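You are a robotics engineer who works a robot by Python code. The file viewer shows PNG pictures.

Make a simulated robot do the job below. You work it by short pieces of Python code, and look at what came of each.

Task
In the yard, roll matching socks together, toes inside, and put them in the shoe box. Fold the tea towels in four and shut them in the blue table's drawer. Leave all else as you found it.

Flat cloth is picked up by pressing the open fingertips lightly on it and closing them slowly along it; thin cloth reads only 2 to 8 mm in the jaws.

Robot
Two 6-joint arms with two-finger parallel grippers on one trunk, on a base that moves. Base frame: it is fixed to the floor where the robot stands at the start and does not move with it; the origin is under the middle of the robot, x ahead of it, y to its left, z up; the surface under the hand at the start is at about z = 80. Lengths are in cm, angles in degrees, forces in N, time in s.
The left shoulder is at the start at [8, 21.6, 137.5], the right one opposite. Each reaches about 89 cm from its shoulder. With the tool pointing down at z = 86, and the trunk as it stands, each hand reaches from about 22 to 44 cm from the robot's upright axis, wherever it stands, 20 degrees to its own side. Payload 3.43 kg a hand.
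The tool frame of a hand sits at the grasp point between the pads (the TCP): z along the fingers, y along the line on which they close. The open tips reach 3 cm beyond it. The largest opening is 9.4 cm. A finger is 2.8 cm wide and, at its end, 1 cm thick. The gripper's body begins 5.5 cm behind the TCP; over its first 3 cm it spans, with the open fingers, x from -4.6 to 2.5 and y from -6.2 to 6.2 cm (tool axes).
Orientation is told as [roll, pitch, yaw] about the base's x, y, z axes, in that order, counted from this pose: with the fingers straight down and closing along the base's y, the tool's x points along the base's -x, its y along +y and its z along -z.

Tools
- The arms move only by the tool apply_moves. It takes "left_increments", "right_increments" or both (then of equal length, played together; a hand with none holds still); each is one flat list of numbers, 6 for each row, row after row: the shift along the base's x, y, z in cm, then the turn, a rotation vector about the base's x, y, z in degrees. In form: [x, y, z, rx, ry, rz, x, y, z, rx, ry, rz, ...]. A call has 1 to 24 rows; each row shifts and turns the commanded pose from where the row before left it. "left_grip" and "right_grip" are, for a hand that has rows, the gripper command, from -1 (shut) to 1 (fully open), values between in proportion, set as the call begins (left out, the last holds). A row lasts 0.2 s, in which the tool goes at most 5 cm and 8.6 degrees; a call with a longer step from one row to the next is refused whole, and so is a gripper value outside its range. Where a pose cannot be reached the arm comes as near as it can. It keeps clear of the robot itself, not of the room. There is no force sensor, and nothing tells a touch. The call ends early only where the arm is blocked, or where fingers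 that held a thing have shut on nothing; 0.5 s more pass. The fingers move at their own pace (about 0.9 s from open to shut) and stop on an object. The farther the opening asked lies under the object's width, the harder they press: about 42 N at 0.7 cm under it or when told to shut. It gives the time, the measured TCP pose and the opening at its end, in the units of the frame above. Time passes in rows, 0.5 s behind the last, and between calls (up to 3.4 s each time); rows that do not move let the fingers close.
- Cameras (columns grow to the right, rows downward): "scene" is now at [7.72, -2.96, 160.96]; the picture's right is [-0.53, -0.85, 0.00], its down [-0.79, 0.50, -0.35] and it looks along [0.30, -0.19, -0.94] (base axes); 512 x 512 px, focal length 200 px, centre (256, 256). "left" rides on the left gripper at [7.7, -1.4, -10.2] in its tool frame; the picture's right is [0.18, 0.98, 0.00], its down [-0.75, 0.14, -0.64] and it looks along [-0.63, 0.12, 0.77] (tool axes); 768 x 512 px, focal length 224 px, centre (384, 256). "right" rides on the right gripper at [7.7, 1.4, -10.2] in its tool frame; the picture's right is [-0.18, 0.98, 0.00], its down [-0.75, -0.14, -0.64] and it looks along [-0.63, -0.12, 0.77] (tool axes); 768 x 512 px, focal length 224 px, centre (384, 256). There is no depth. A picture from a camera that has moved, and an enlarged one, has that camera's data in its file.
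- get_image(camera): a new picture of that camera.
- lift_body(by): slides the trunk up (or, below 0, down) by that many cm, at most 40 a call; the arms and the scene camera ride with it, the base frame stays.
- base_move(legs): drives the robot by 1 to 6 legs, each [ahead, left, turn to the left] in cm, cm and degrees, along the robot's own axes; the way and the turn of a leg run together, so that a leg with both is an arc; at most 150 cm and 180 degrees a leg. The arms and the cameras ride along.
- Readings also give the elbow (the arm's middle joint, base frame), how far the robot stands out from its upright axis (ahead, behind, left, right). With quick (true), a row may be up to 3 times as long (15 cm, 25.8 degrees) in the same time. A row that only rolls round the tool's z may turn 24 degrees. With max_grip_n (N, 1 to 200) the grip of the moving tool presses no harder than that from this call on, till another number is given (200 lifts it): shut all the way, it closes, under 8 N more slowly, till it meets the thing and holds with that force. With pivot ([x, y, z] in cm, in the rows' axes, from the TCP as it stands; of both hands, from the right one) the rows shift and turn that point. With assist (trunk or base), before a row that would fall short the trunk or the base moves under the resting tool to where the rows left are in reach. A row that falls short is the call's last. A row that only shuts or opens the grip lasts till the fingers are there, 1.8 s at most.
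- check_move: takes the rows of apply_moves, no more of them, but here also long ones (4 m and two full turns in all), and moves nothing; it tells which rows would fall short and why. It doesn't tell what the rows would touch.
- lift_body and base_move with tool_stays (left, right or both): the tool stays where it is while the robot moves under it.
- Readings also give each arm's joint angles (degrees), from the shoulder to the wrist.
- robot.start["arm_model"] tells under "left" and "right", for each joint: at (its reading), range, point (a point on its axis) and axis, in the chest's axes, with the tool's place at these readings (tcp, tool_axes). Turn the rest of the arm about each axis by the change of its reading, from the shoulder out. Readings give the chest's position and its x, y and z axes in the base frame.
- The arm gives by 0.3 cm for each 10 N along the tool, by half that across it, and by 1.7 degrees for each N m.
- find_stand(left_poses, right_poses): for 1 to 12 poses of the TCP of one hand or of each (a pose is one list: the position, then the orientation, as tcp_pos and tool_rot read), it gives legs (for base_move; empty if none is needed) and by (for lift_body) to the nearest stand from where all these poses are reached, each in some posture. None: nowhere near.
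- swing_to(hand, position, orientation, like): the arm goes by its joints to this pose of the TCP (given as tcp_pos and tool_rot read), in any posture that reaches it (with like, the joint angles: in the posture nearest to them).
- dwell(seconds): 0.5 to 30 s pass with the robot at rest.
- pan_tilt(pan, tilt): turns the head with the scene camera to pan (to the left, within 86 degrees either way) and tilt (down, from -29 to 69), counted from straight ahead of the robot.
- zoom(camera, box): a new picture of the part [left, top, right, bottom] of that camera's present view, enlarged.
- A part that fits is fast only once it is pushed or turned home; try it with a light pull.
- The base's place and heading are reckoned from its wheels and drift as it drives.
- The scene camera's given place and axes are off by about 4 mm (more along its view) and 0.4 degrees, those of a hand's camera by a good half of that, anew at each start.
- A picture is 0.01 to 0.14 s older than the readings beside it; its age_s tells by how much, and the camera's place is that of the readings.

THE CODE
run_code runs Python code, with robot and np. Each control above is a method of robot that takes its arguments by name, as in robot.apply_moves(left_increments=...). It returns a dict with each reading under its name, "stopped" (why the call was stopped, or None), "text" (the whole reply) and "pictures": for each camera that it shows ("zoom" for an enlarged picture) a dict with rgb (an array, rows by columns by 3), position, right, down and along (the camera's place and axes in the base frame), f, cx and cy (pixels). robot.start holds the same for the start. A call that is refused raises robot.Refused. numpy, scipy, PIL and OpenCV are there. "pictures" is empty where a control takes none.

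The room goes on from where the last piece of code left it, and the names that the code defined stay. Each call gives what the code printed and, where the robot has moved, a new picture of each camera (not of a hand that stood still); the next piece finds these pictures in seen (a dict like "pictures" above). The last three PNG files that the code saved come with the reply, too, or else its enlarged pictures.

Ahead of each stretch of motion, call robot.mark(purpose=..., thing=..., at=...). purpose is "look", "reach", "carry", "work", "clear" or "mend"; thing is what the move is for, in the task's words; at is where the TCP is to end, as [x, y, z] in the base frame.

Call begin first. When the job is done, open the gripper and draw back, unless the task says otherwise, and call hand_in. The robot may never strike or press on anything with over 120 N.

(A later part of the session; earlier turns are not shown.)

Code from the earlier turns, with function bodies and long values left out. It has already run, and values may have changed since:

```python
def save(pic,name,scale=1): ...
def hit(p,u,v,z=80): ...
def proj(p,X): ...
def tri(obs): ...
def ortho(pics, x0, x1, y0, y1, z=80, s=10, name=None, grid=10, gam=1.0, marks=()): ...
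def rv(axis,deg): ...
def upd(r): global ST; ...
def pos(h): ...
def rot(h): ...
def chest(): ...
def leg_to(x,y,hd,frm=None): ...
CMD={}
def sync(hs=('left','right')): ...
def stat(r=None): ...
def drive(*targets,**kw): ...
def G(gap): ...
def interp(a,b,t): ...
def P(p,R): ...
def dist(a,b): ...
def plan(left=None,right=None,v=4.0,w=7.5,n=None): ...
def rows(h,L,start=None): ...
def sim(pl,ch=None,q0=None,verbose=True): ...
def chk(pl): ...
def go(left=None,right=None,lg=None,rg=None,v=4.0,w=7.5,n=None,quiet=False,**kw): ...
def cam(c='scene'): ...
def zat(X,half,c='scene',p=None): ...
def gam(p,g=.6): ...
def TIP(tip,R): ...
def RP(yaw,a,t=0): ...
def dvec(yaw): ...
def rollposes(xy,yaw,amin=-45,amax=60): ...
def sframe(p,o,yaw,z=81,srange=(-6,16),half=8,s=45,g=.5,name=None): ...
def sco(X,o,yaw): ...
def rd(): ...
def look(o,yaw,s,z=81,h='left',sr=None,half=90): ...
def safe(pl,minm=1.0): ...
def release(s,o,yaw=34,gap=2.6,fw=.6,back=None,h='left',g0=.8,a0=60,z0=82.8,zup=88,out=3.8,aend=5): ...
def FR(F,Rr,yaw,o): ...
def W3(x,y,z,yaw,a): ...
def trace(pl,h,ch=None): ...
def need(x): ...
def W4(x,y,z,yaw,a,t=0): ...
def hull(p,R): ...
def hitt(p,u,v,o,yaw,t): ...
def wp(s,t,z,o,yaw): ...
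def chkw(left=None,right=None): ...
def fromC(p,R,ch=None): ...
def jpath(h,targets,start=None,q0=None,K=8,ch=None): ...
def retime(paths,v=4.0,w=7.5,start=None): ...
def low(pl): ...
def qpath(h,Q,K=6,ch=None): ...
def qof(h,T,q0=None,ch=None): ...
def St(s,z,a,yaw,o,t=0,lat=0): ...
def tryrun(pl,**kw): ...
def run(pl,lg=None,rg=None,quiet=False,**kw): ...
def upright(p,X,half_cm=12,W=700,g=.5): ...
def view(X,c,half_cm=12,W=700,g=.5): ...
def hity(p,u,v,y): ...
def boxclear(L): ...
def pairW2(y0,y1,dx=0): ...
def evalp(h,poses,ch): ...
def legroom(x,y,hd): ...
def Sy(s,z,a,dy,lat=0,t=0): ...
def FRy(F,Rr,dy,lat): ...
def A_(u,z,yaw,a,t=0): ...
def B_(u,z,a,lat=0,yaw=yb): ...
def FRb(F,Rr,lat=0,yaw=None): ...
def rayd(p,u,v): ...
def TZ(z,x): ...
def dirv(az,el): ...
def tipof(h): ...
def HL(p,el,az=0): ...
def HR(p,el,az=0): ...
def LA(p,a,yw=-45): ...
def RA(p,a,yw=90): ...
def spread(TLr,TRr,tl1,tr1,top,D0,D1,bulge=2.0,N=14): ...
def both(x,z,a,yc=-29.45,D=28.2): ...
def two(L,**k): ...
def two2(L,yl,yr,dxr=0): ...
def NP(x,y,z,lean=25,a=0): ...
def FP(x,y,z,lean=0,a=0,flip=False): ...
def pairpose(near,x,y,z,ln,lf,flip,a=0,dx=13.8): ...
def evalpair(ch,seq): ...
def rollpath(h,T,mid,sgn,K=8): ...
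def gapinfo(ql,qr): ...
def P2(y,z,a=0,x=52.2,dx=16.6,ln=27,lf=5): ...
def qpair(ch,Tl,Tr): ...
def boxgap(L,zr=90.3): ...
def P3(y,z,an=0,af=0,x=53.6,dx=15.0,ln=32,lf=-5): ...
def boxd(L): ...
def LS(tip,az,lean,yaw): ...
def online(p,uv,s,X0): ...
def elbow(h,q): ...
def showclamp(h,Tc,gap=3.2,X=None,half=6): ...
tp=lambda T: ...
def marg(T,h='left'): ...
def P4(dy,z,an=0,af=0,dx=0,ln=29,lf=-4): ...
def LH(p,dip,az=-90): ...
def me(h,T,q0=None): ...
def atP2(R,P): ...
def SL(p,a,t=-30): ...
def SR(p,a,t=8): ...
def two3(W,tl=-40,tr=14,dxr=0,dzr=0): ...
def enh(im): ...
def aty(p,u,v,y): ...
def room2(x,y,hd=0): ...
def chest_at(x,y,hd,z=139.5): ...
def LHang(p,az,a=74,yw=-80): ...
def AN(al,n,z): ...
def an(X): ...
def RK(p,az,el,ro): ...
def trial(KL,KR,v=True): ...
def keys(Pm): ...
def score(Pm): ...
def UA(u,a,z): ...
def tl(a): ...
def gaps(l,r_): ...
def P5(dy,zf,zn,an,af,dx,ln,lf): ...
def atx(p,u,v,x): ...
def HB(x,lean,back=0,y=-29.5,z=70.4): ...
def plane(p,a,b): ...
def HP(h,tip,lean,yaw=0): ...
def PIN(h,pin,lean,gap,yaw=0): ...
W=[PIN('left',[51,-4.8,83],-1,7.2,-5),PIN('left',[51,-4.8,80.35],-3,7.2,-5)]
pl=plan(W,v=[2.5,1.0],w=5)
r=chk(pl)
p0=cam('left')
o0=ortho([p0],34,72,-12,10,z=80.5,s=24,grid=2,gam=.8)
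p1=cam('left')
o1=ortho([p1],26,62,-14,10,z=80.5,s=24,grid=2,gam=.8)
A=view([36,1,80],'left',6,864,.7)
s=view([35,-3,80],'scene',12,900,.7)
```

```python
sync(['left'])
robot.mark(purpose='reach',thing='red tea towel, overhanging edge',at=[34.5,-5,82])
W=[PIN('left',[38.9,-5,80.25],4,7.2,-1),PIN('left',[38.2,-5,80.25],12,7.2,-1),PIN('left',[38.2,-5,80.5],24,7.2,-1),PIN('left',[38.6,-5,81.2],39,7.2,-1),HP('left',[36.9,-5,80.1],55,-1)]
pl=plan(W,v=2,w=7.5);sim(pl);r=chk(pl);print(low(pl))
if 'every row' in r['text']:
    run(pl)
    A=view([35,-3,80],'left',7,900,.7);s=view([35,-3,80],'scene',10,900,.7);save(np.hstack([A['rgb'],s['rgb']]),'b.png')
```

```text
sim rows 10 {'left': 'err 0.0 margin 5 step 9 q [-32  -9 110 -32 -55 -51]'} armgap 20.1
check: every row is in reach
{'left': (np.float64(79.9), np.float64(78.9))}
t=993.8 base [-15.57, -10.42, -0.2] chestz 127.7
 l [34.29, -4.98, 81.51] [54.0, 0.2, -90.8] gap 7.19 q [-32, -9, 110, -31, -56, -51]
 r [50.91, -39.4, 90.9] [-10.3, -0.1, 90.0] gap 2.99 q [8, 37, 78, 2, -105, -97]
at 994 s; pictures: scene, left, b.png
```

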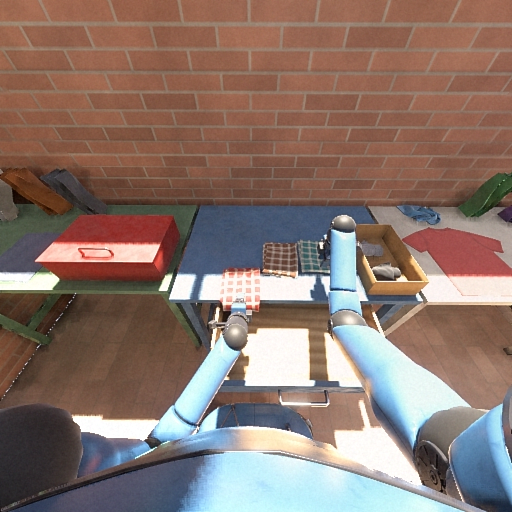

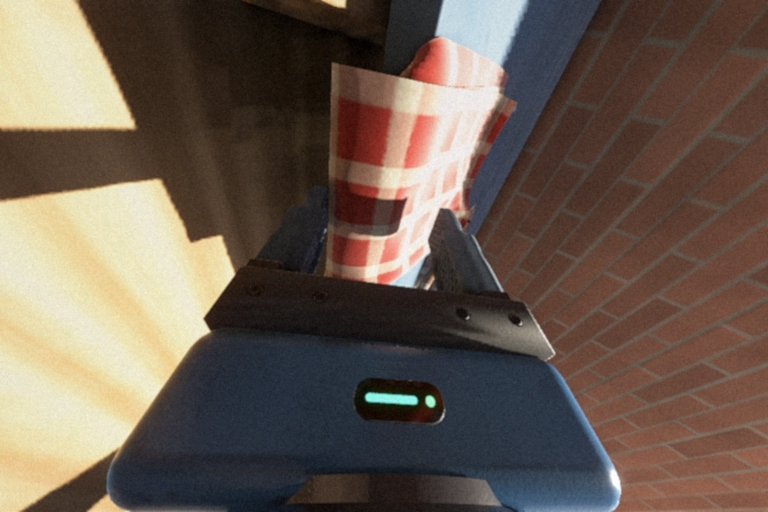

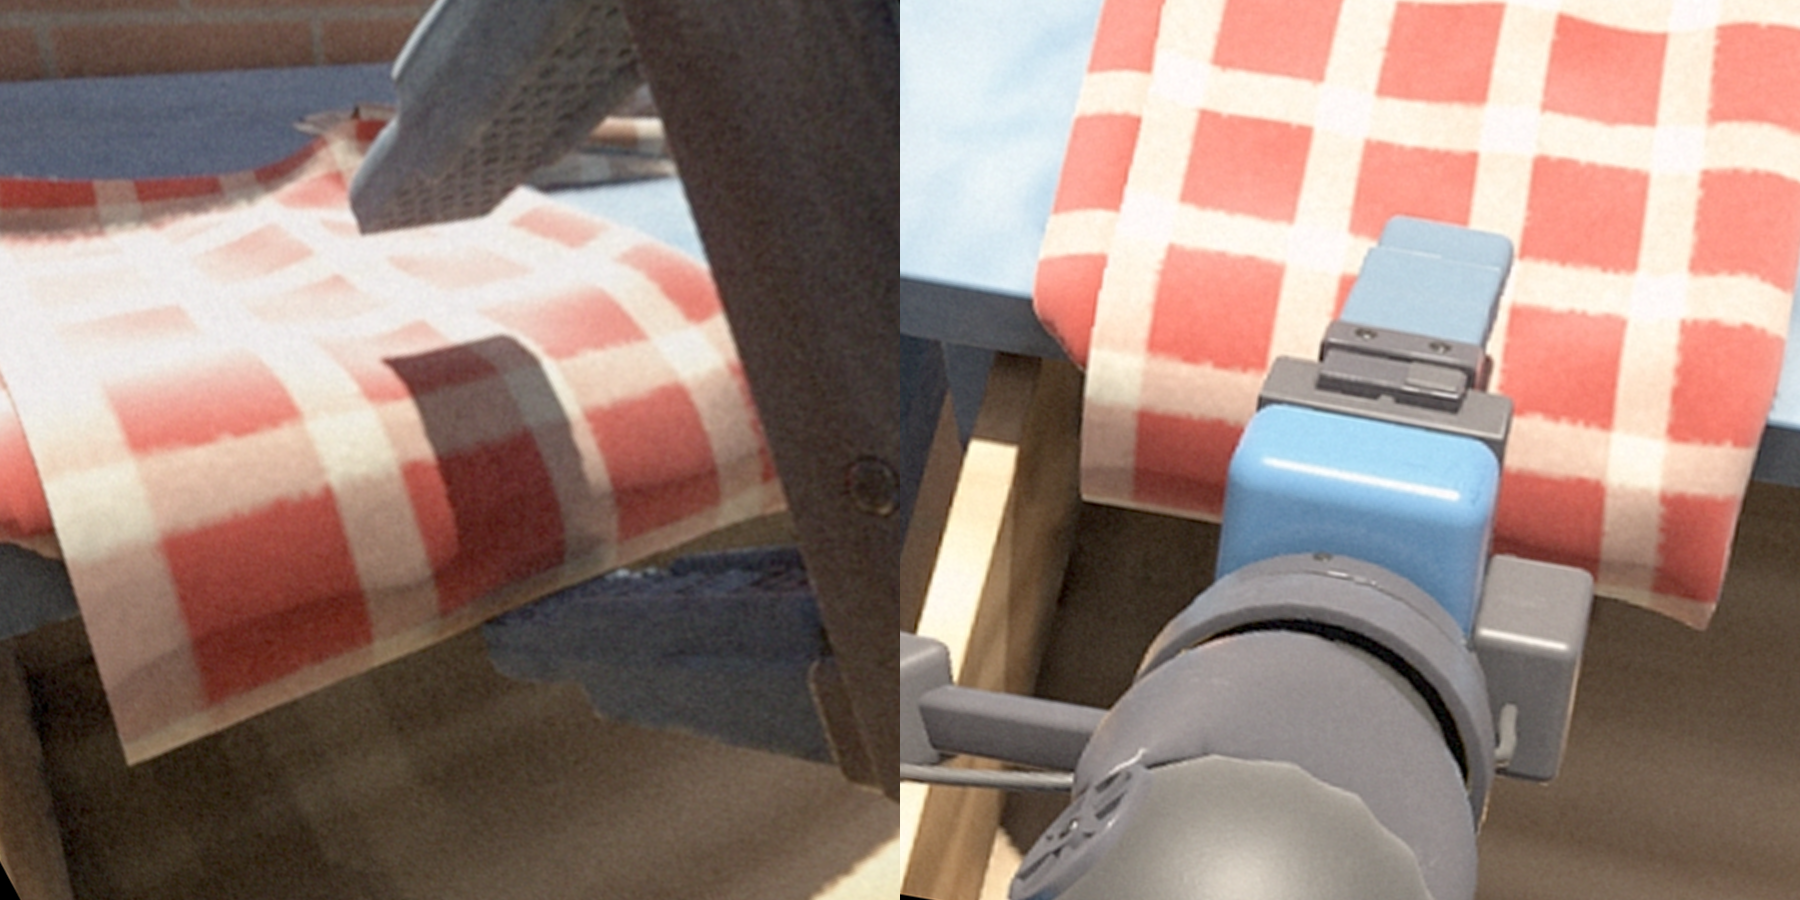

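```python
print(tri([(A,128,767),(s,183,500)]))
for uv in((470,626),(590,577),(785,508)): print([aty(A,*uv,y).round(1) for y in(-1.6,-5.4,-12)])
for uv in((438,505),(705,600),(803,628)): print(hit(s,*uv,77).round(1),hit(s,*uv,78).round(1))
print(tri([(A,404,653),(s,383,528)]))
c=pos('left')+3*rot('left')[:,2];u=np.array([np.cos(np.radians(54)),0,np.sin(np.radians(54))]);print('rear tip',c-3.6*u,proj(A,c-3.6*u+[0,1.4,0]))
```

```text
(array([33.69499528,  2.76509512, 77.78623992]), [0.2, 0.2])
[array([32.2, -1.6, 79.2]), array([38. , -5.4, 73.1]), array([ 48.1, -12. ,  62.6])]
[array([30.1, -1.6, 81.3]), array([34.1, -5.4, 77.1]), array([ 41.1, -12. ,  69.8])]
[array([28.3, -1.6, 83.1]), array([30.7, -5.4, 80.5]), array([ 35. , -12. ,  75.9])]
[35.1 -2.7 77. ] [34.6 -2.8 78. ]
[33.9 -9.1 77. ] [33.4 -9.1 78. ]
[ 33.6 -11.4  77. ] [ 33.1 -11.3  78. ]
(array([34.20244937, -1.61373682, 77.15625184]), [0.05, 0.05])
rear tip [34.60087344 -5.00773226 76.83419381] [491.79779686 609.79764561]
at 994 s; pictures: none, as the robot has not moved
```

```python
def REAR(h,p,lean,gap,yaw=0):
    a=np.radians(lean);u=rv([0,0,1],yaw)@np.array([np.cos(a),0,np.sin(a)]);return HP(h,np.array(p,float)+gap/2*u,lean,yaw)
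W=[REAR('left',[34.7,-5.2,76.2],64,7.2,-1),REAR('left',[36.9,-5.3,76.2],75,7.2,-1)]
pl=plan(W,v=1.5,w=6);sim(pl);r=chk(pl);print(low(pl))
if 'every row' in r['text']:
    run(pl,quiet=True)
    A0=view([35,-3,79],'left',6,900,.55)
    go([HP('left',[37.0,-5.3,80.1],75,-1)],lg=3.6,n=[2],max_grip_n=20)
    A=view([35,-3,79],'left',6,900,.55);save(np.hstack([A0['rgb'],A['rgb']]),'b.png')
```

```text
sim rows 4 {'left': 'err 0.0 margin 39 step 12 q [-36 -12  98 -69 -36 -15]'} armgap 20.9
check: every row is in reach
{'left': (np.float64(75.9), np.float64(79.4))}
t=997.3 base [-15.57, -10.42, -0.2] chestz 127.7
 l [34.0, -5.23, 80.55] [73.9, 0.1, -90.8] gap 5.59 q [-37, -13, 100, -67, -38, -17]
 r [50.92, -39.41, 90.87] [-10.3, -0.1, 90.0] gap 2.99 q [8, 37, 78, 2, -105, -97]
at 999 s; pictures: scene, left, b.png
```

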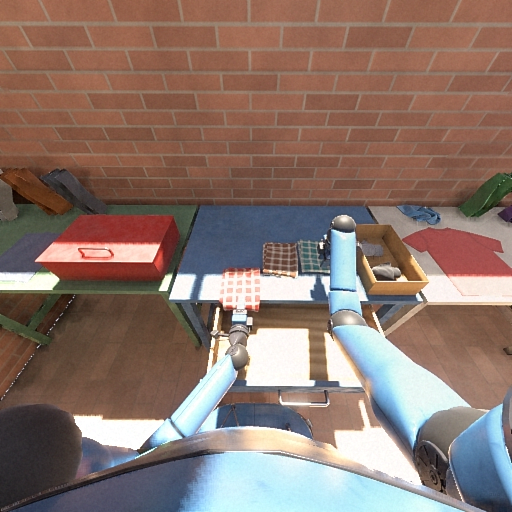

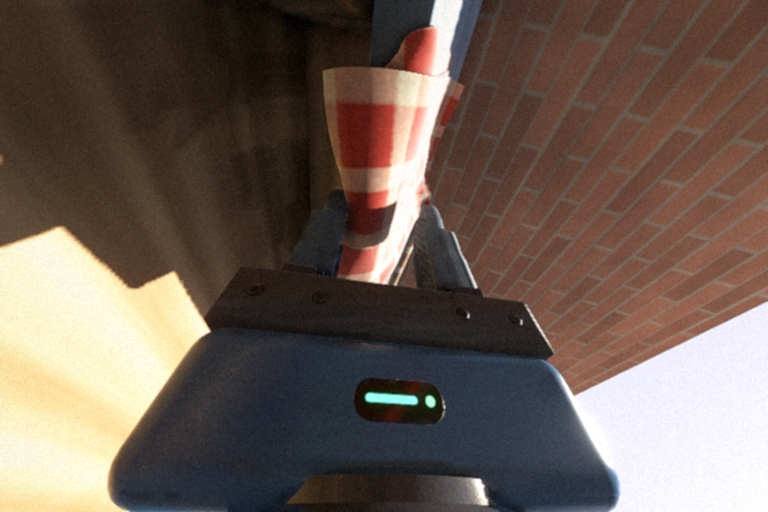

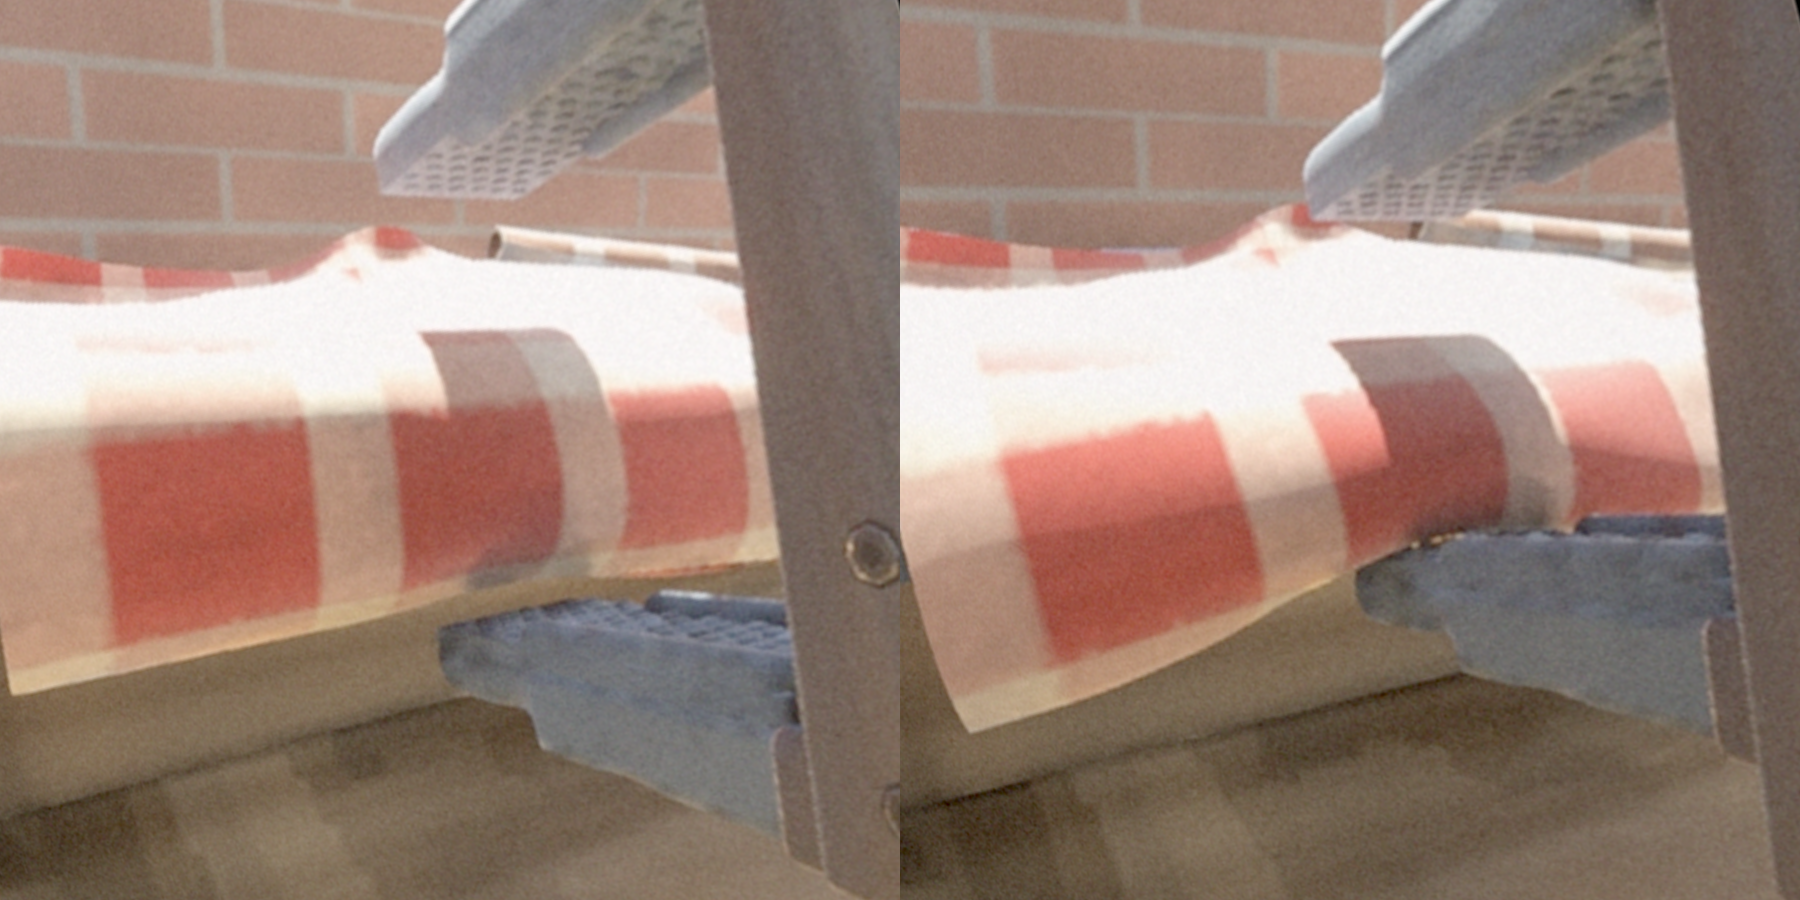

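```python
go([HP('left',[36.3,-5.3,81.4],76,-1)],n=[2])
A=view([35,-4,80],'left',5,900,.55);s=view([35,-5,80],'scene',10,900,.9);save(np.hstack([A['rgb'],s['rgb']]),'b.png')
```

```text
t=999.9 base [-15.57, -10.42, -0.2] chestz 127.7
 l [33.24, -5.26, 81.85] [75.0, 0.2, -90.8] gap 3.61 q [-38, -14, 103, -68, -39, -17]
 r [50.9, -39.4, 90.89] [-10.3, -0.1, 90.0] gap 2.99 q [8, 37, 78, 2, -105, -97]
at 1000 s; pictures: scene, left, b.png
```

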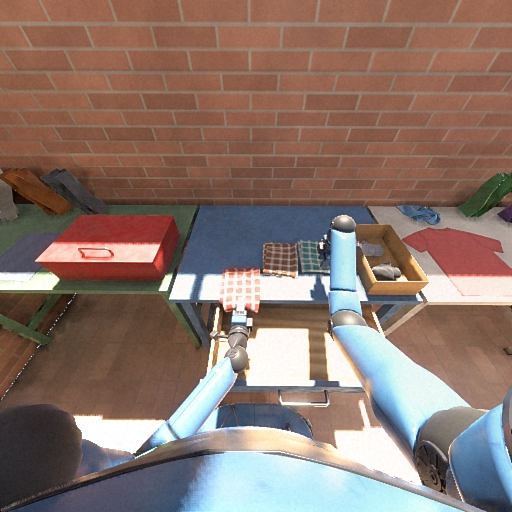

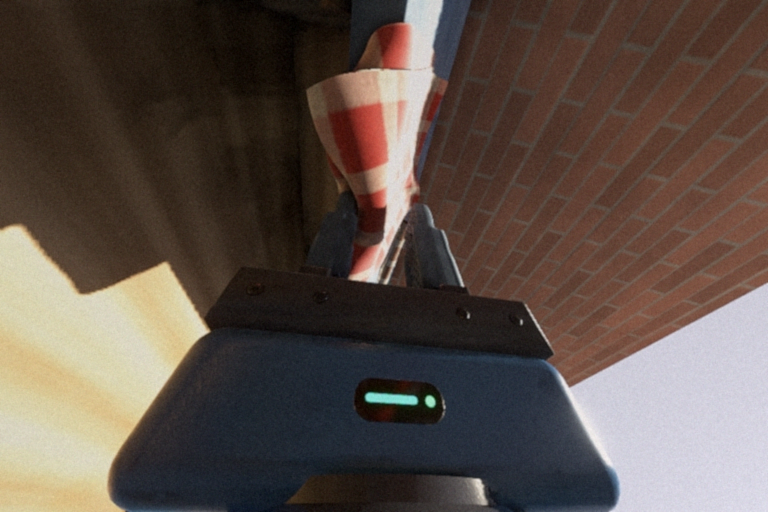

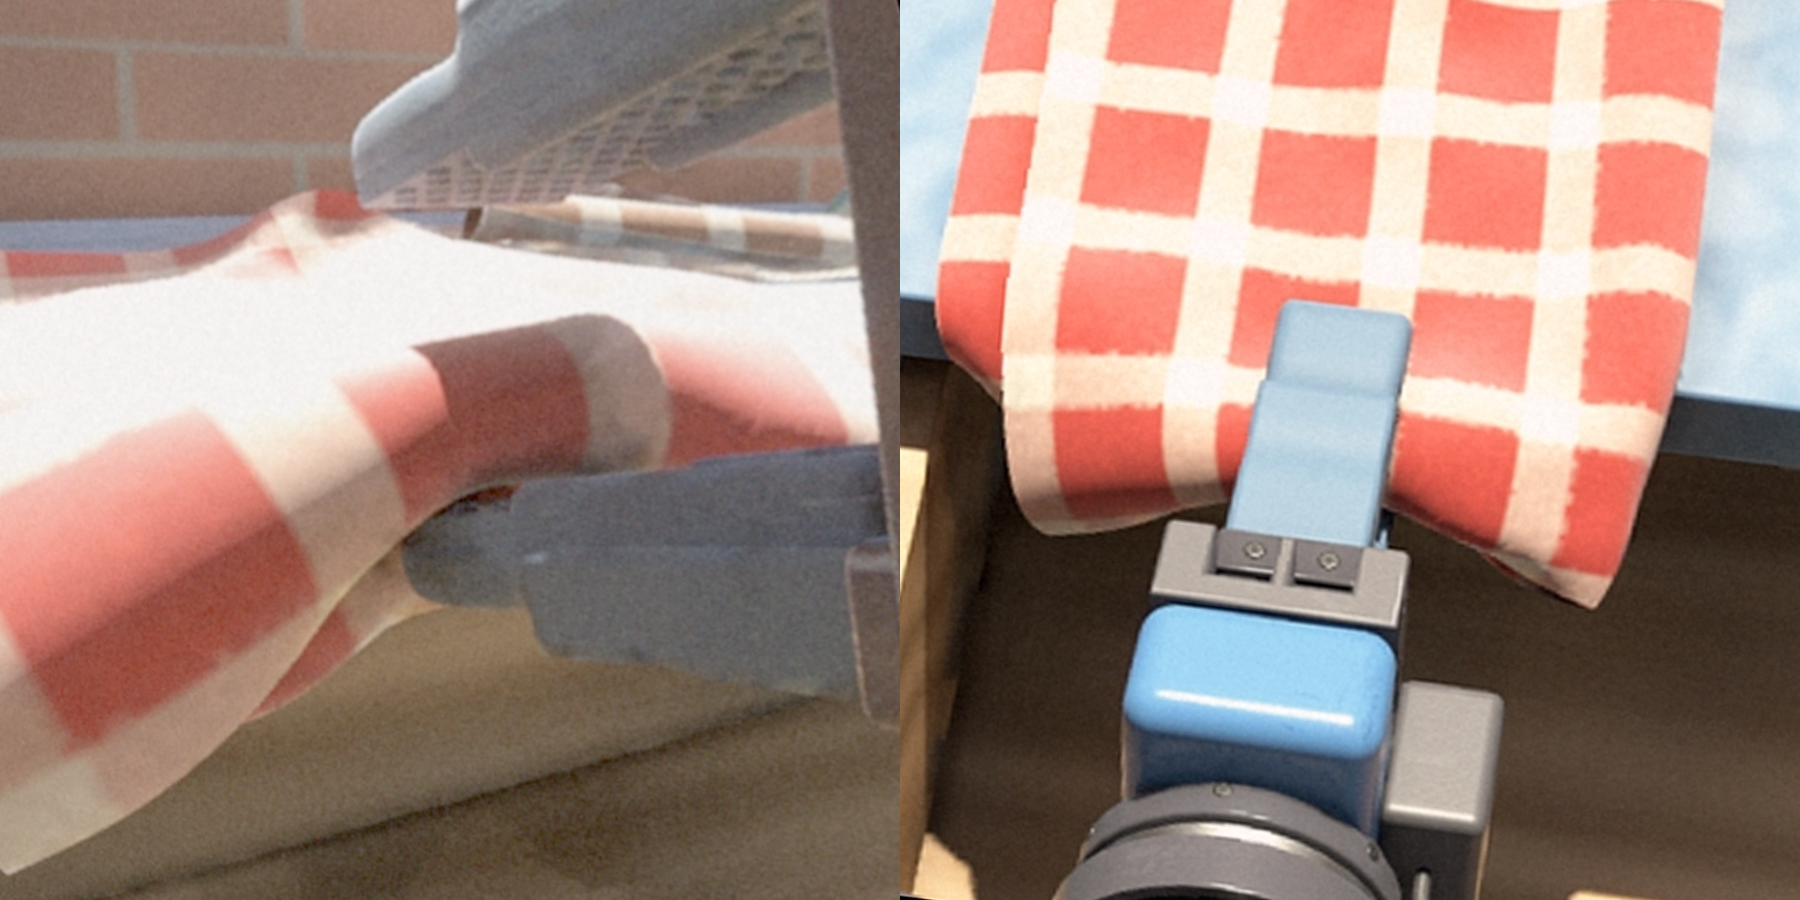

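```python
robot.mark(purpose='mend',thing='red tea towel, shorten the overhang',at=[34.6,-5.3,80.4])
W=[PIN('left',[38.2,-5.2,82.4],73,7.2,-1),PIN('left',[40.3,-5.1,81.7],72,7.2,-1),PIN('left',[40.3,-5.1,80.2],72,7.2,-1)]
pl=plan(W,v=1.3,w=6,n=[3,0,0]);sim(pl);r=chk(pl);print(low(pl))
if 'every row' in r['text']:
    run(pl,lg=7.2,max_grip_n=200);print('off',(pos('left')-CMD['left'][0]).round(2))
    A0=view([36,-3,79],'left',7,900,.55);s0=view([43,-5,80],'scene',14,900,.9);save(np.hstack([A0['rgb'],s0['rgb']]),'b.png')
```

```text
sim rows 7 {'left': 'err 0.0 margin 46 step 2 q [-33  -9  93 -67 -34 -16]'} armgap 22.8
check: every row is in reach
{'left': (np.float64(73.5), np.float64(76.8))}
t=1001.5 base [-15.57, -10.42, -0.2] chestz 127.7
 l [36.27, -5.06, 77.83] [71.8, 0.0, -90.7] gap 7.28 q [-33, -9, 93, -66, -34, -16]
 r [50.85, -39.39, 90.96] [-10.4, -0.1, 90.0] gap 2.99 q [8, 37, 78, 2, -105, -97]
off [-0.06 -0.03  0.13]
at 1002 s; pictures: scene, left, b.png
```

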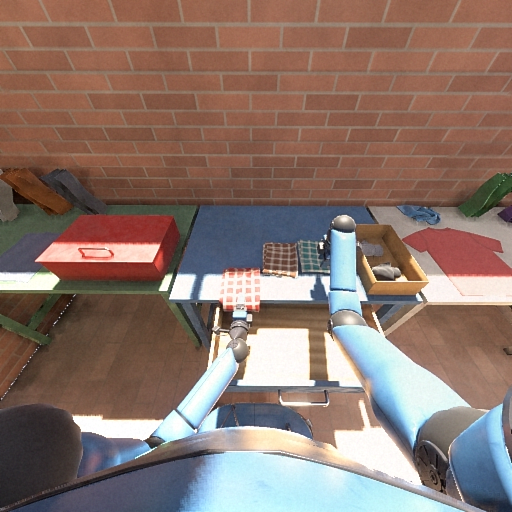

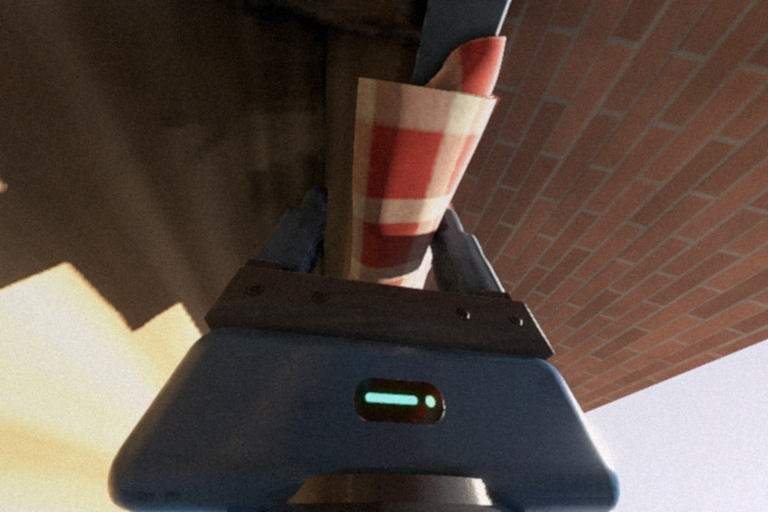

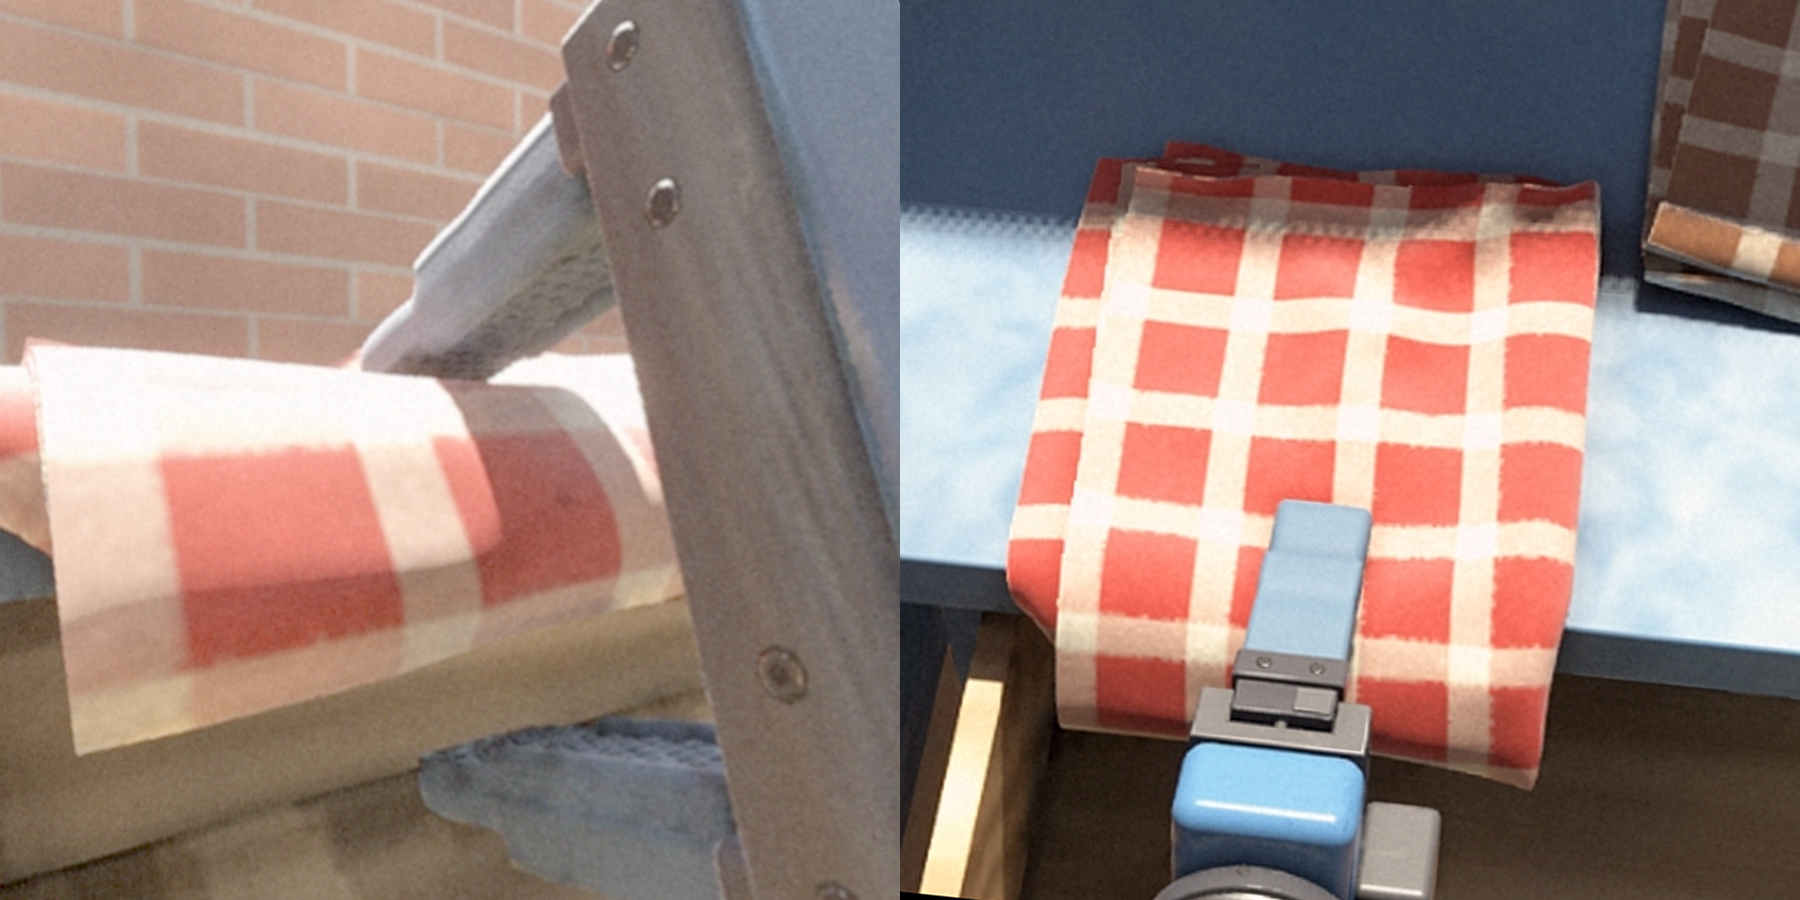

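```python
go([PIN('left',[42.8,-5.1,80.15],72,7.2,-1)],v=.9);print('off',(pos('left')-CMD['left'][0]).round(2))
A0=view([36.5,-2,79.5],'left',6,900,.55);s0=view([43,-5,80],'scene',14,900,.9);save(np.hstack([A0['rgb'],s0['rgb']]),'b.png');print(A0['position'])
```

```text
t=1002.9 base [-15.57, -10.42, -0.2] chestz 127.7
 l [38.66, -5.09, 77.81] [72.2, 0.0, -90.9] gap 7.28 q [-31, -6, 90, -66, -32, -18]
 r [50.81, -39.42, 90.95] [-10.4, -0.1, 90.0] gap 2.99 q [8, 37, 78, 2, -105, -97]
off [-0.17 -0.06  0.16]
[28.68  2.82 79.47]
at 1003 s; pictures: scene, left, b.png
```

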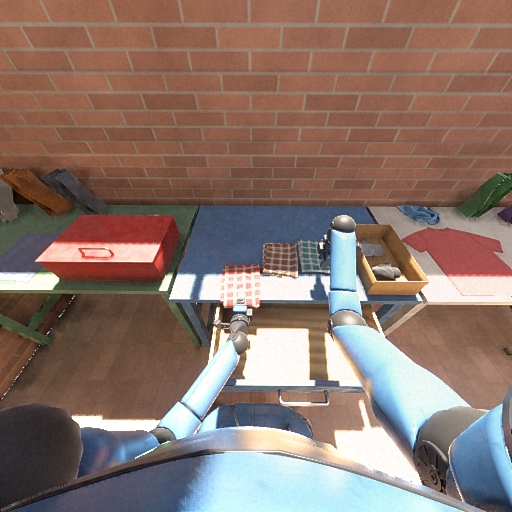

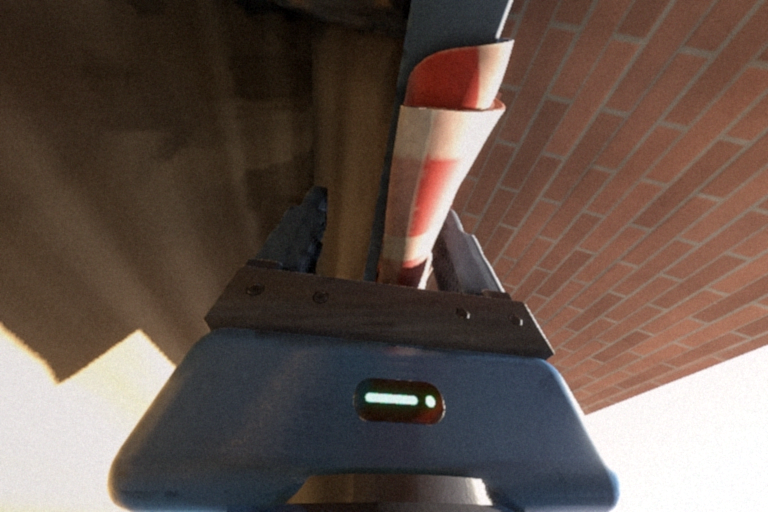

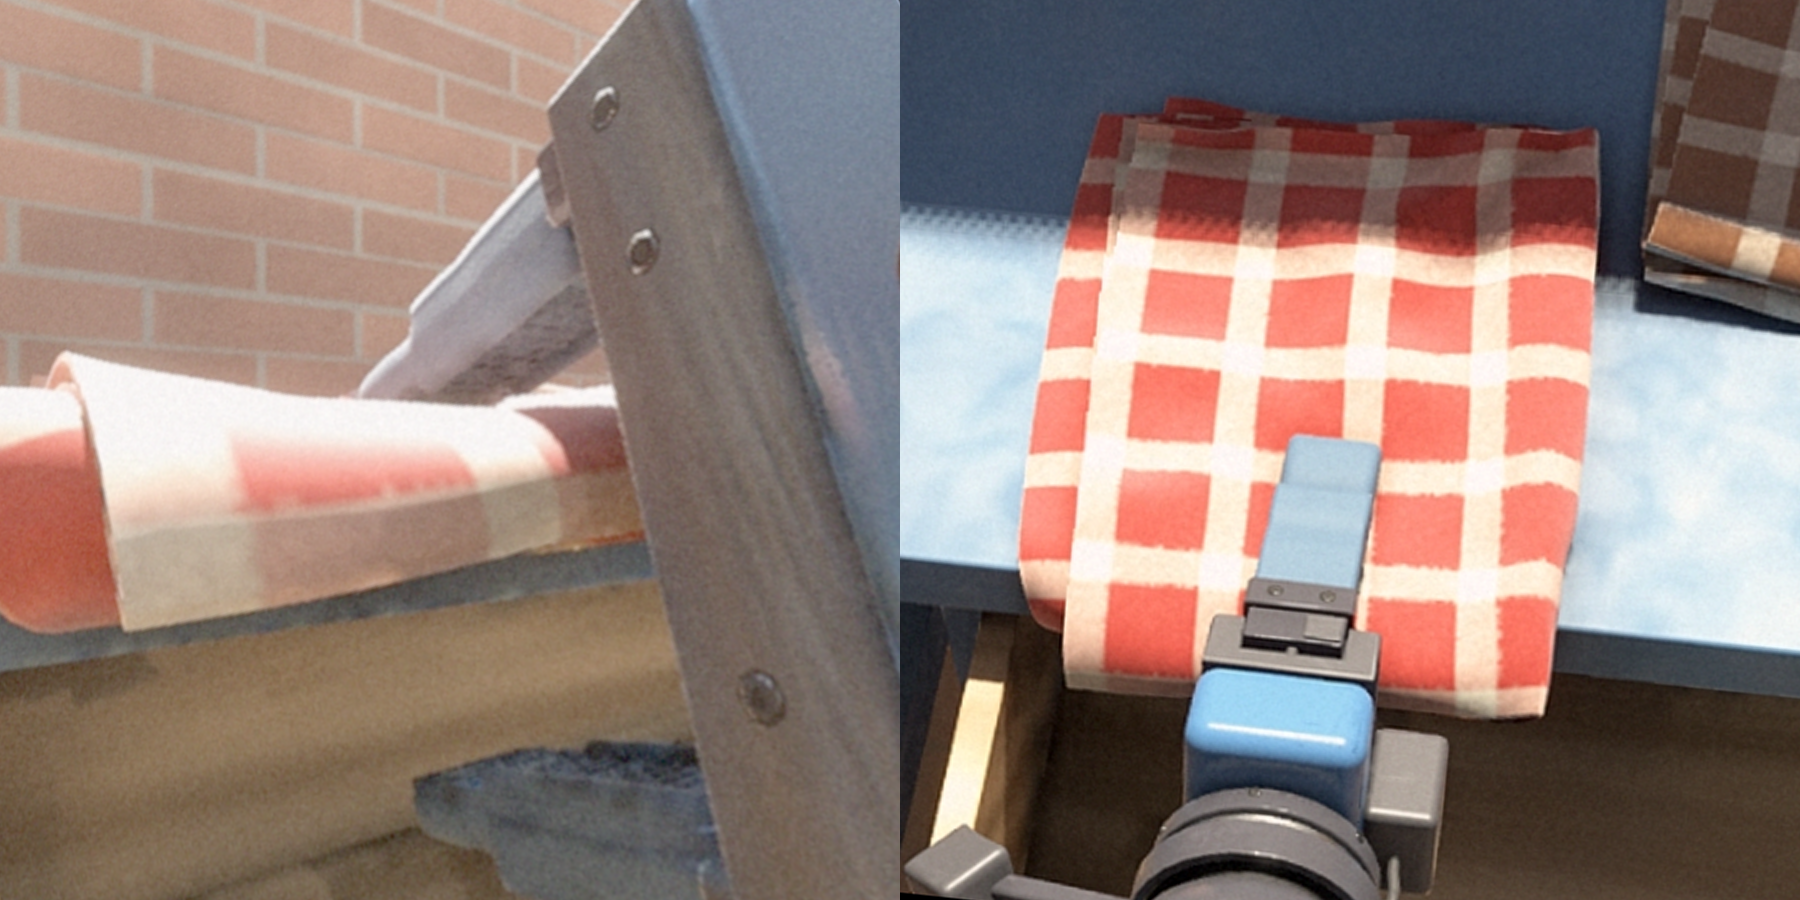

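```python
print('upper corner',tri([(A0,125,630),(s0,165,686)]))
print('stripe -1.6',tri([(A0,522,552),(s0,298,696)]))
for n,uv in(('edge bottom',(300,622)),('edge bottom',(640,578))): print(n,atx(A0,*uv,37.8).round(1))
for n,uv in(('low corner',(40,630)),('low mid',(620,543))): print(n,[atx(A0,*uv,x).round(1) for x in(35.5,36.5,37.5)])
A1=view([36.5,-3,79.3],'left',3,1000,.45);A2=view([36.5,3,79.3],'left',3,1000,.45);save(np.hstack([A2['rgb'][:,100:900],A1['rgb']]),'b.png')
```

```text
upper corner (array([34.68276998,  2.44640599, 78.1515205 ]), [0.31, 0.31])
stripe -1.6 (array([34.54374857, -1.4749788 , 78.50246034]), [0.19, 0.19])
edge bottom [37.8 -0.4 77.1]
edge bottom [37.8 -7.  77.1]
low corner [array([35.5,  2.7, 78. ]), array([36.5,  2.7, 77.7]), array([37.5,  2.7, 77.5])]
low mid [array([35.5, -4.1, 78.2]), array([36.5, -5.1, 78. ]), array([37.5, -6.2, 77.9])]
at 1003 s; pictures: b.png
```

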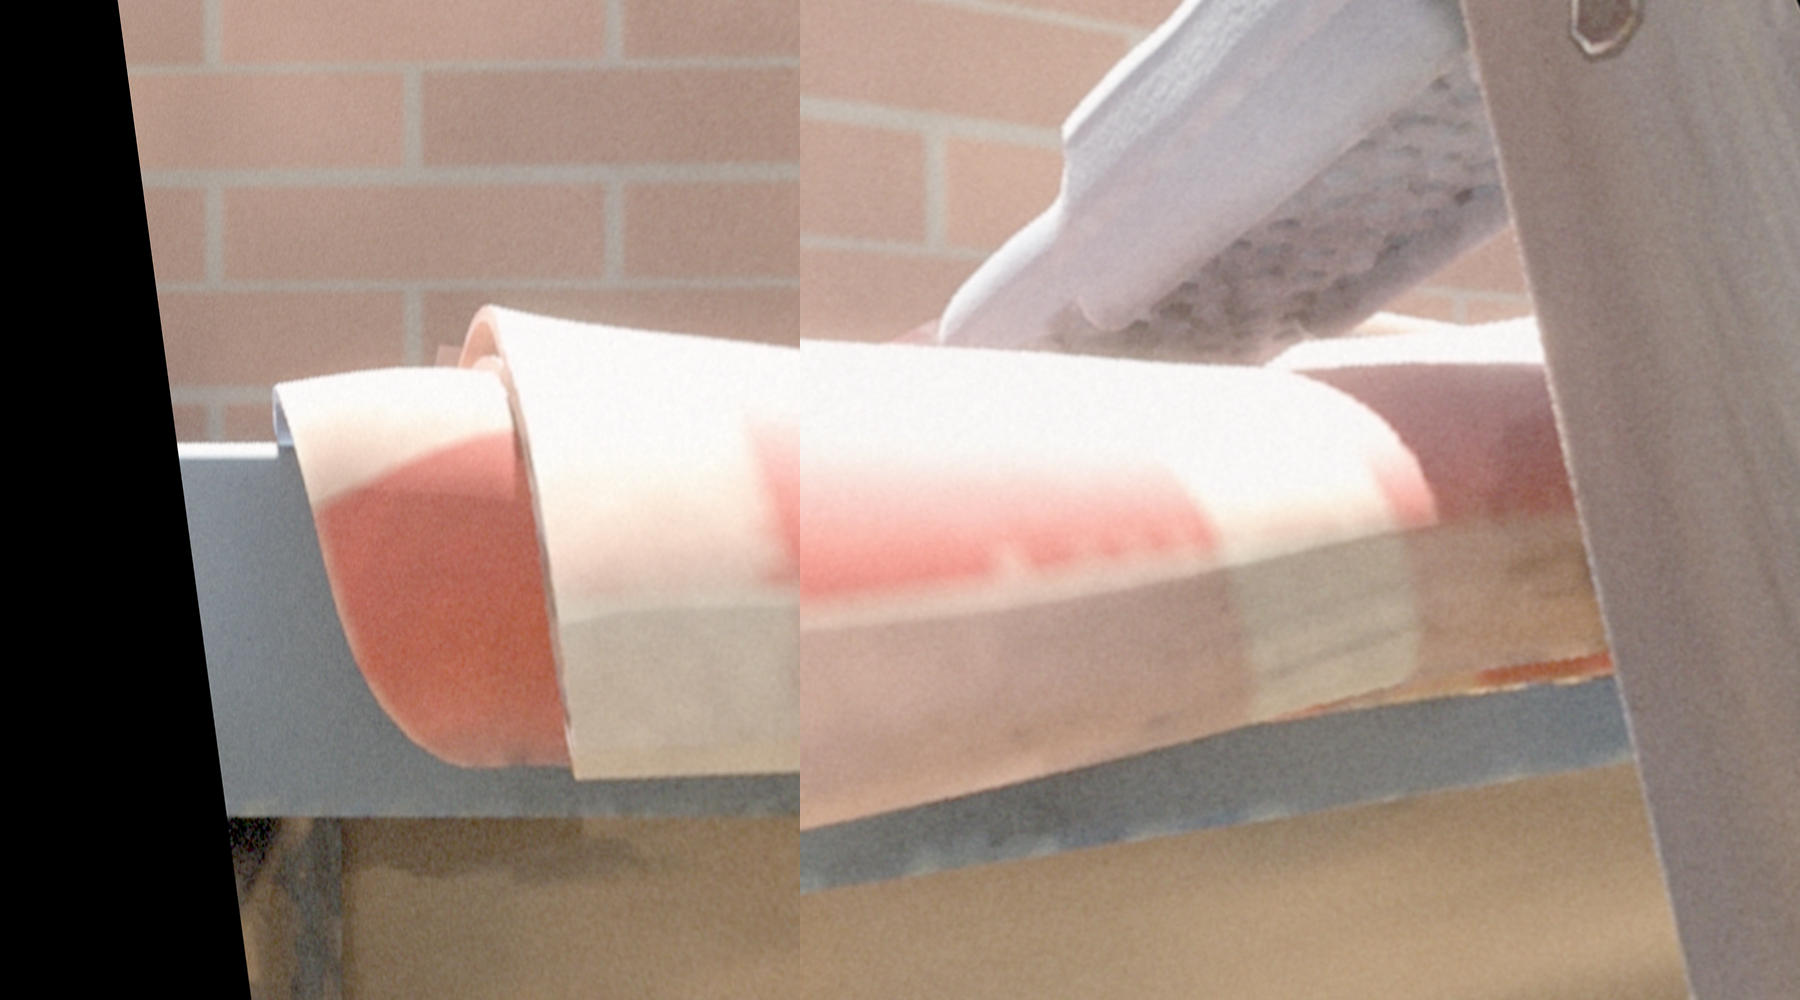

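```python
go([PIN('left',[43.9,-5.1,80.15],72,7.2,-1)],v=.9,quiet=True)
A0=view([36.5,-2,79.5],'left',5,900,.5)
robot.mark(purpose='reach',thing='red tea towel, overhanging edge',at=[35,-5.6,81])
W=[PIN('left',[43.7,-5.1,81.6],73,7.2,-1),REAR('left',[37.4,-5.6,75.8],78,7.2,-1),REAR('left',[37.5,-5.6,77.6],79,7.2,-1)]
pl=plan(W,v=1.8,w=6);sim(pl);print(low(pl))
run(pl);print('off',(pos('left')-CMD['left'][0]).round(2))
A1=view([36.8,-4,79],'left',4,900,.45);save(np.hstack([A0['rgb'],A1['rgb']]),'b.png')
```

```text
sim rows 5 {'left': 'err 0.0 margin 49 step 5 q [-36 -11  98 -76 -36  -9]'} armgap 22.9
{'left': (np.float64(74.7), np.float64(78.2))}
t=1005.1 base [-15.57, -10.42, -0.2] chestz 127.7
 l [35.13, -5.51, 81.39] [78.0, 0.1, -90.8] gap 7.19 q [-36, -12, 98, -75, -36, -10]
 r [50.91, -39.41, 90.89] [-10.3, -0.1, 90.0] gap 2.99 q [8, 37, 78, 2, -105, -97]
off [-0.11  0.05 -0.32]
at 1005 s; pictures: scene, left, b.png
```

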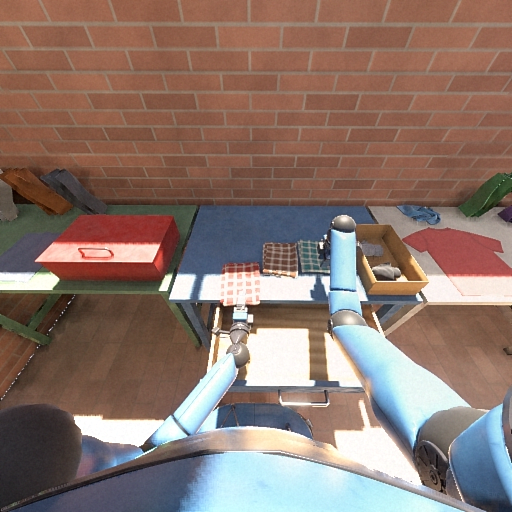

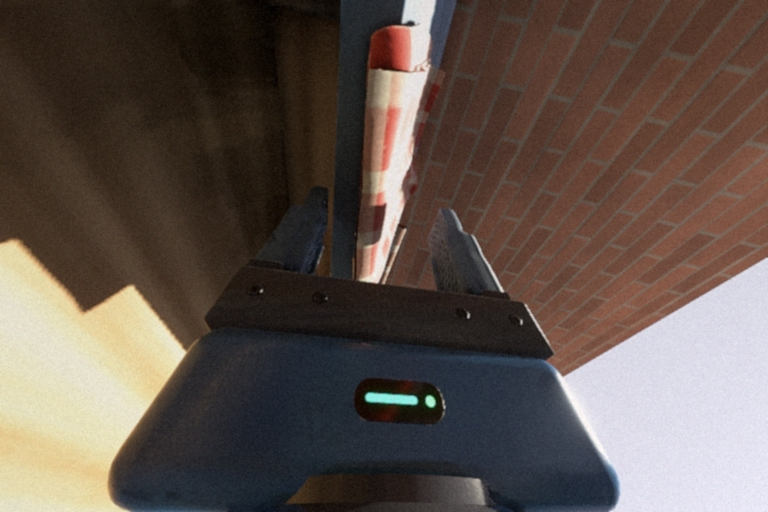

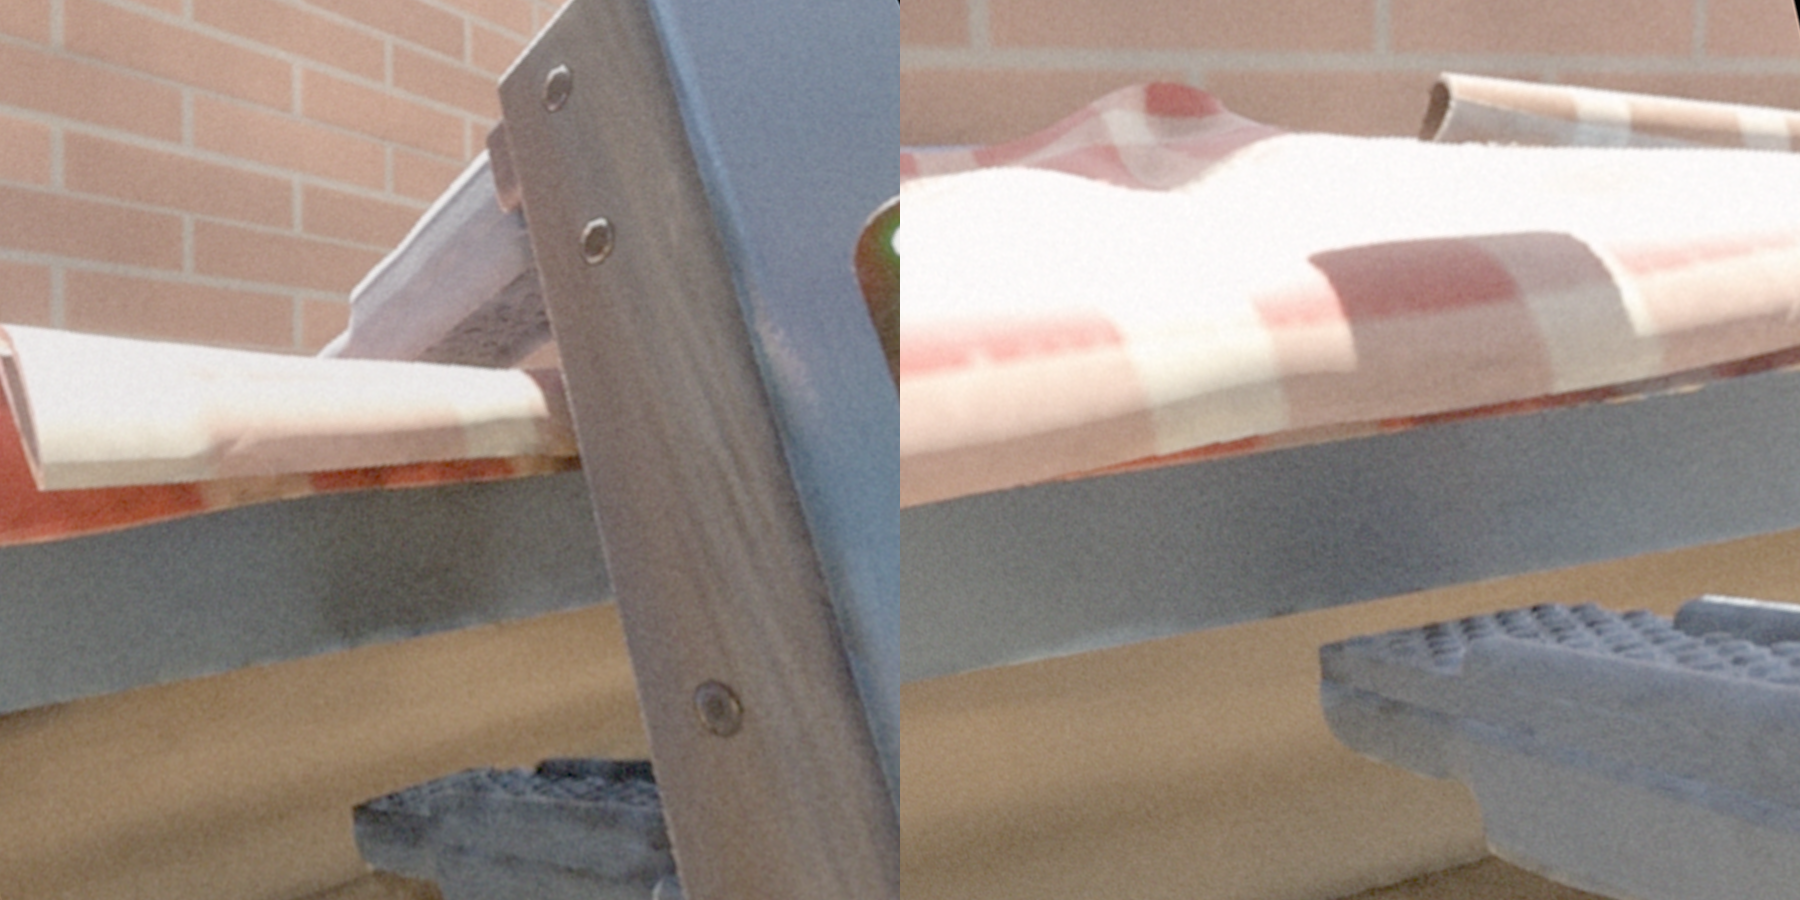

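```python
print(A1['position'])
for uv in((0,680),(400,612),(880,528)): print('bottom edge',hit(A1,*uv,77.05).round(2))
print('tip corner',aty(A1,420,648,pos('left')[1]+1.35).round(2))
c=pos('left')+3*rot('left')[:,2];u=np.array([np.cos(np.radians(78)),0,np.sin(np.radians(78))]);print('rear tip',(c-3.6*u).round(2))
# the same edge from the two views
n1,d1=plane(A1,(0,680),(880,528));n0,d0=plane(A0,(0,712),(612,603))
for y in(0,-5): print(np.linalg.solve(np.array([n1,n0,[0,1,0]]),[d1,d0,y]).round(2))
n1,d1=plane(A1,(200,470),(800,385));n0,d0=plane(A0,(300,495),(575,470))
for y in(-1,-5): print('lower tube',np.linalg.solve(np.array([n1,n0,[0,1,0]]),[d1,d0,y]).round(2))
print('upper',tri([(A1,258,455),(A0,470,459)]))
```

```text
[25.04  2.37 82.01]
bottom edge [38.19 -0.25 77.05]
bottom edge [38.18 -4.18 77.05]
bottom edge [ 38.23 -10.63  77.05]
tip corner [37.71 -4.16 76.82]
rear tip [37.32 -5.55 77.24]
[39.25  0.   76.65]
[39.27 -5.   76.65]
lower tube [36.73 -1.   79.08]
lower tube [36.16 -5.   79.33]
upper (array([35.87716003, -1.81494163, 79.39196763]), [0.02, 0.02])
at 1005 s; pictures: none, as the robot has not moved
```

```python
go([REAR('left',[37.55,-5.6,80.0],79,3.0,-1)],lg=3.0,n=[2],quiet=True)
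go([REAR('left',[37.2,-5.6,81.0],80,3.0,-1),REAR('left',[37.3,-5.6,81.9],80,3.0,-1)],v=1.1,quiet=True)
A0=view([36.8,-4,81.5],'left',4,900,.6)
go([REAR('left',[39.3,-5.6,81.8],80,3.0,-1)],v=3)
A1=view([38,-4,81.5],'left',4,900,.6);save(np.hstack([A0['rgb'],A1['rgb']]),'b.png')
s0=view([43,-5,80],'scene',14,900,.9);save(s0,'c.png')
```

```text
t=1007.6 base [-15.57, -10.42, -0.2] chestz 127.7
 l [36.48, -5.6, 83.51] [79.0, 0.1, -90.8] gap 3.01 q [-35, -10, 100, -72, -36, -15]
 r [50.93, -39.42, 90.87] [-10.3, -0.1, 90.0] gap 2.99 q [8, 37, 78, 2, -105, -97]
at 1008 s; pictures: scene, left, b.png, c.png
```

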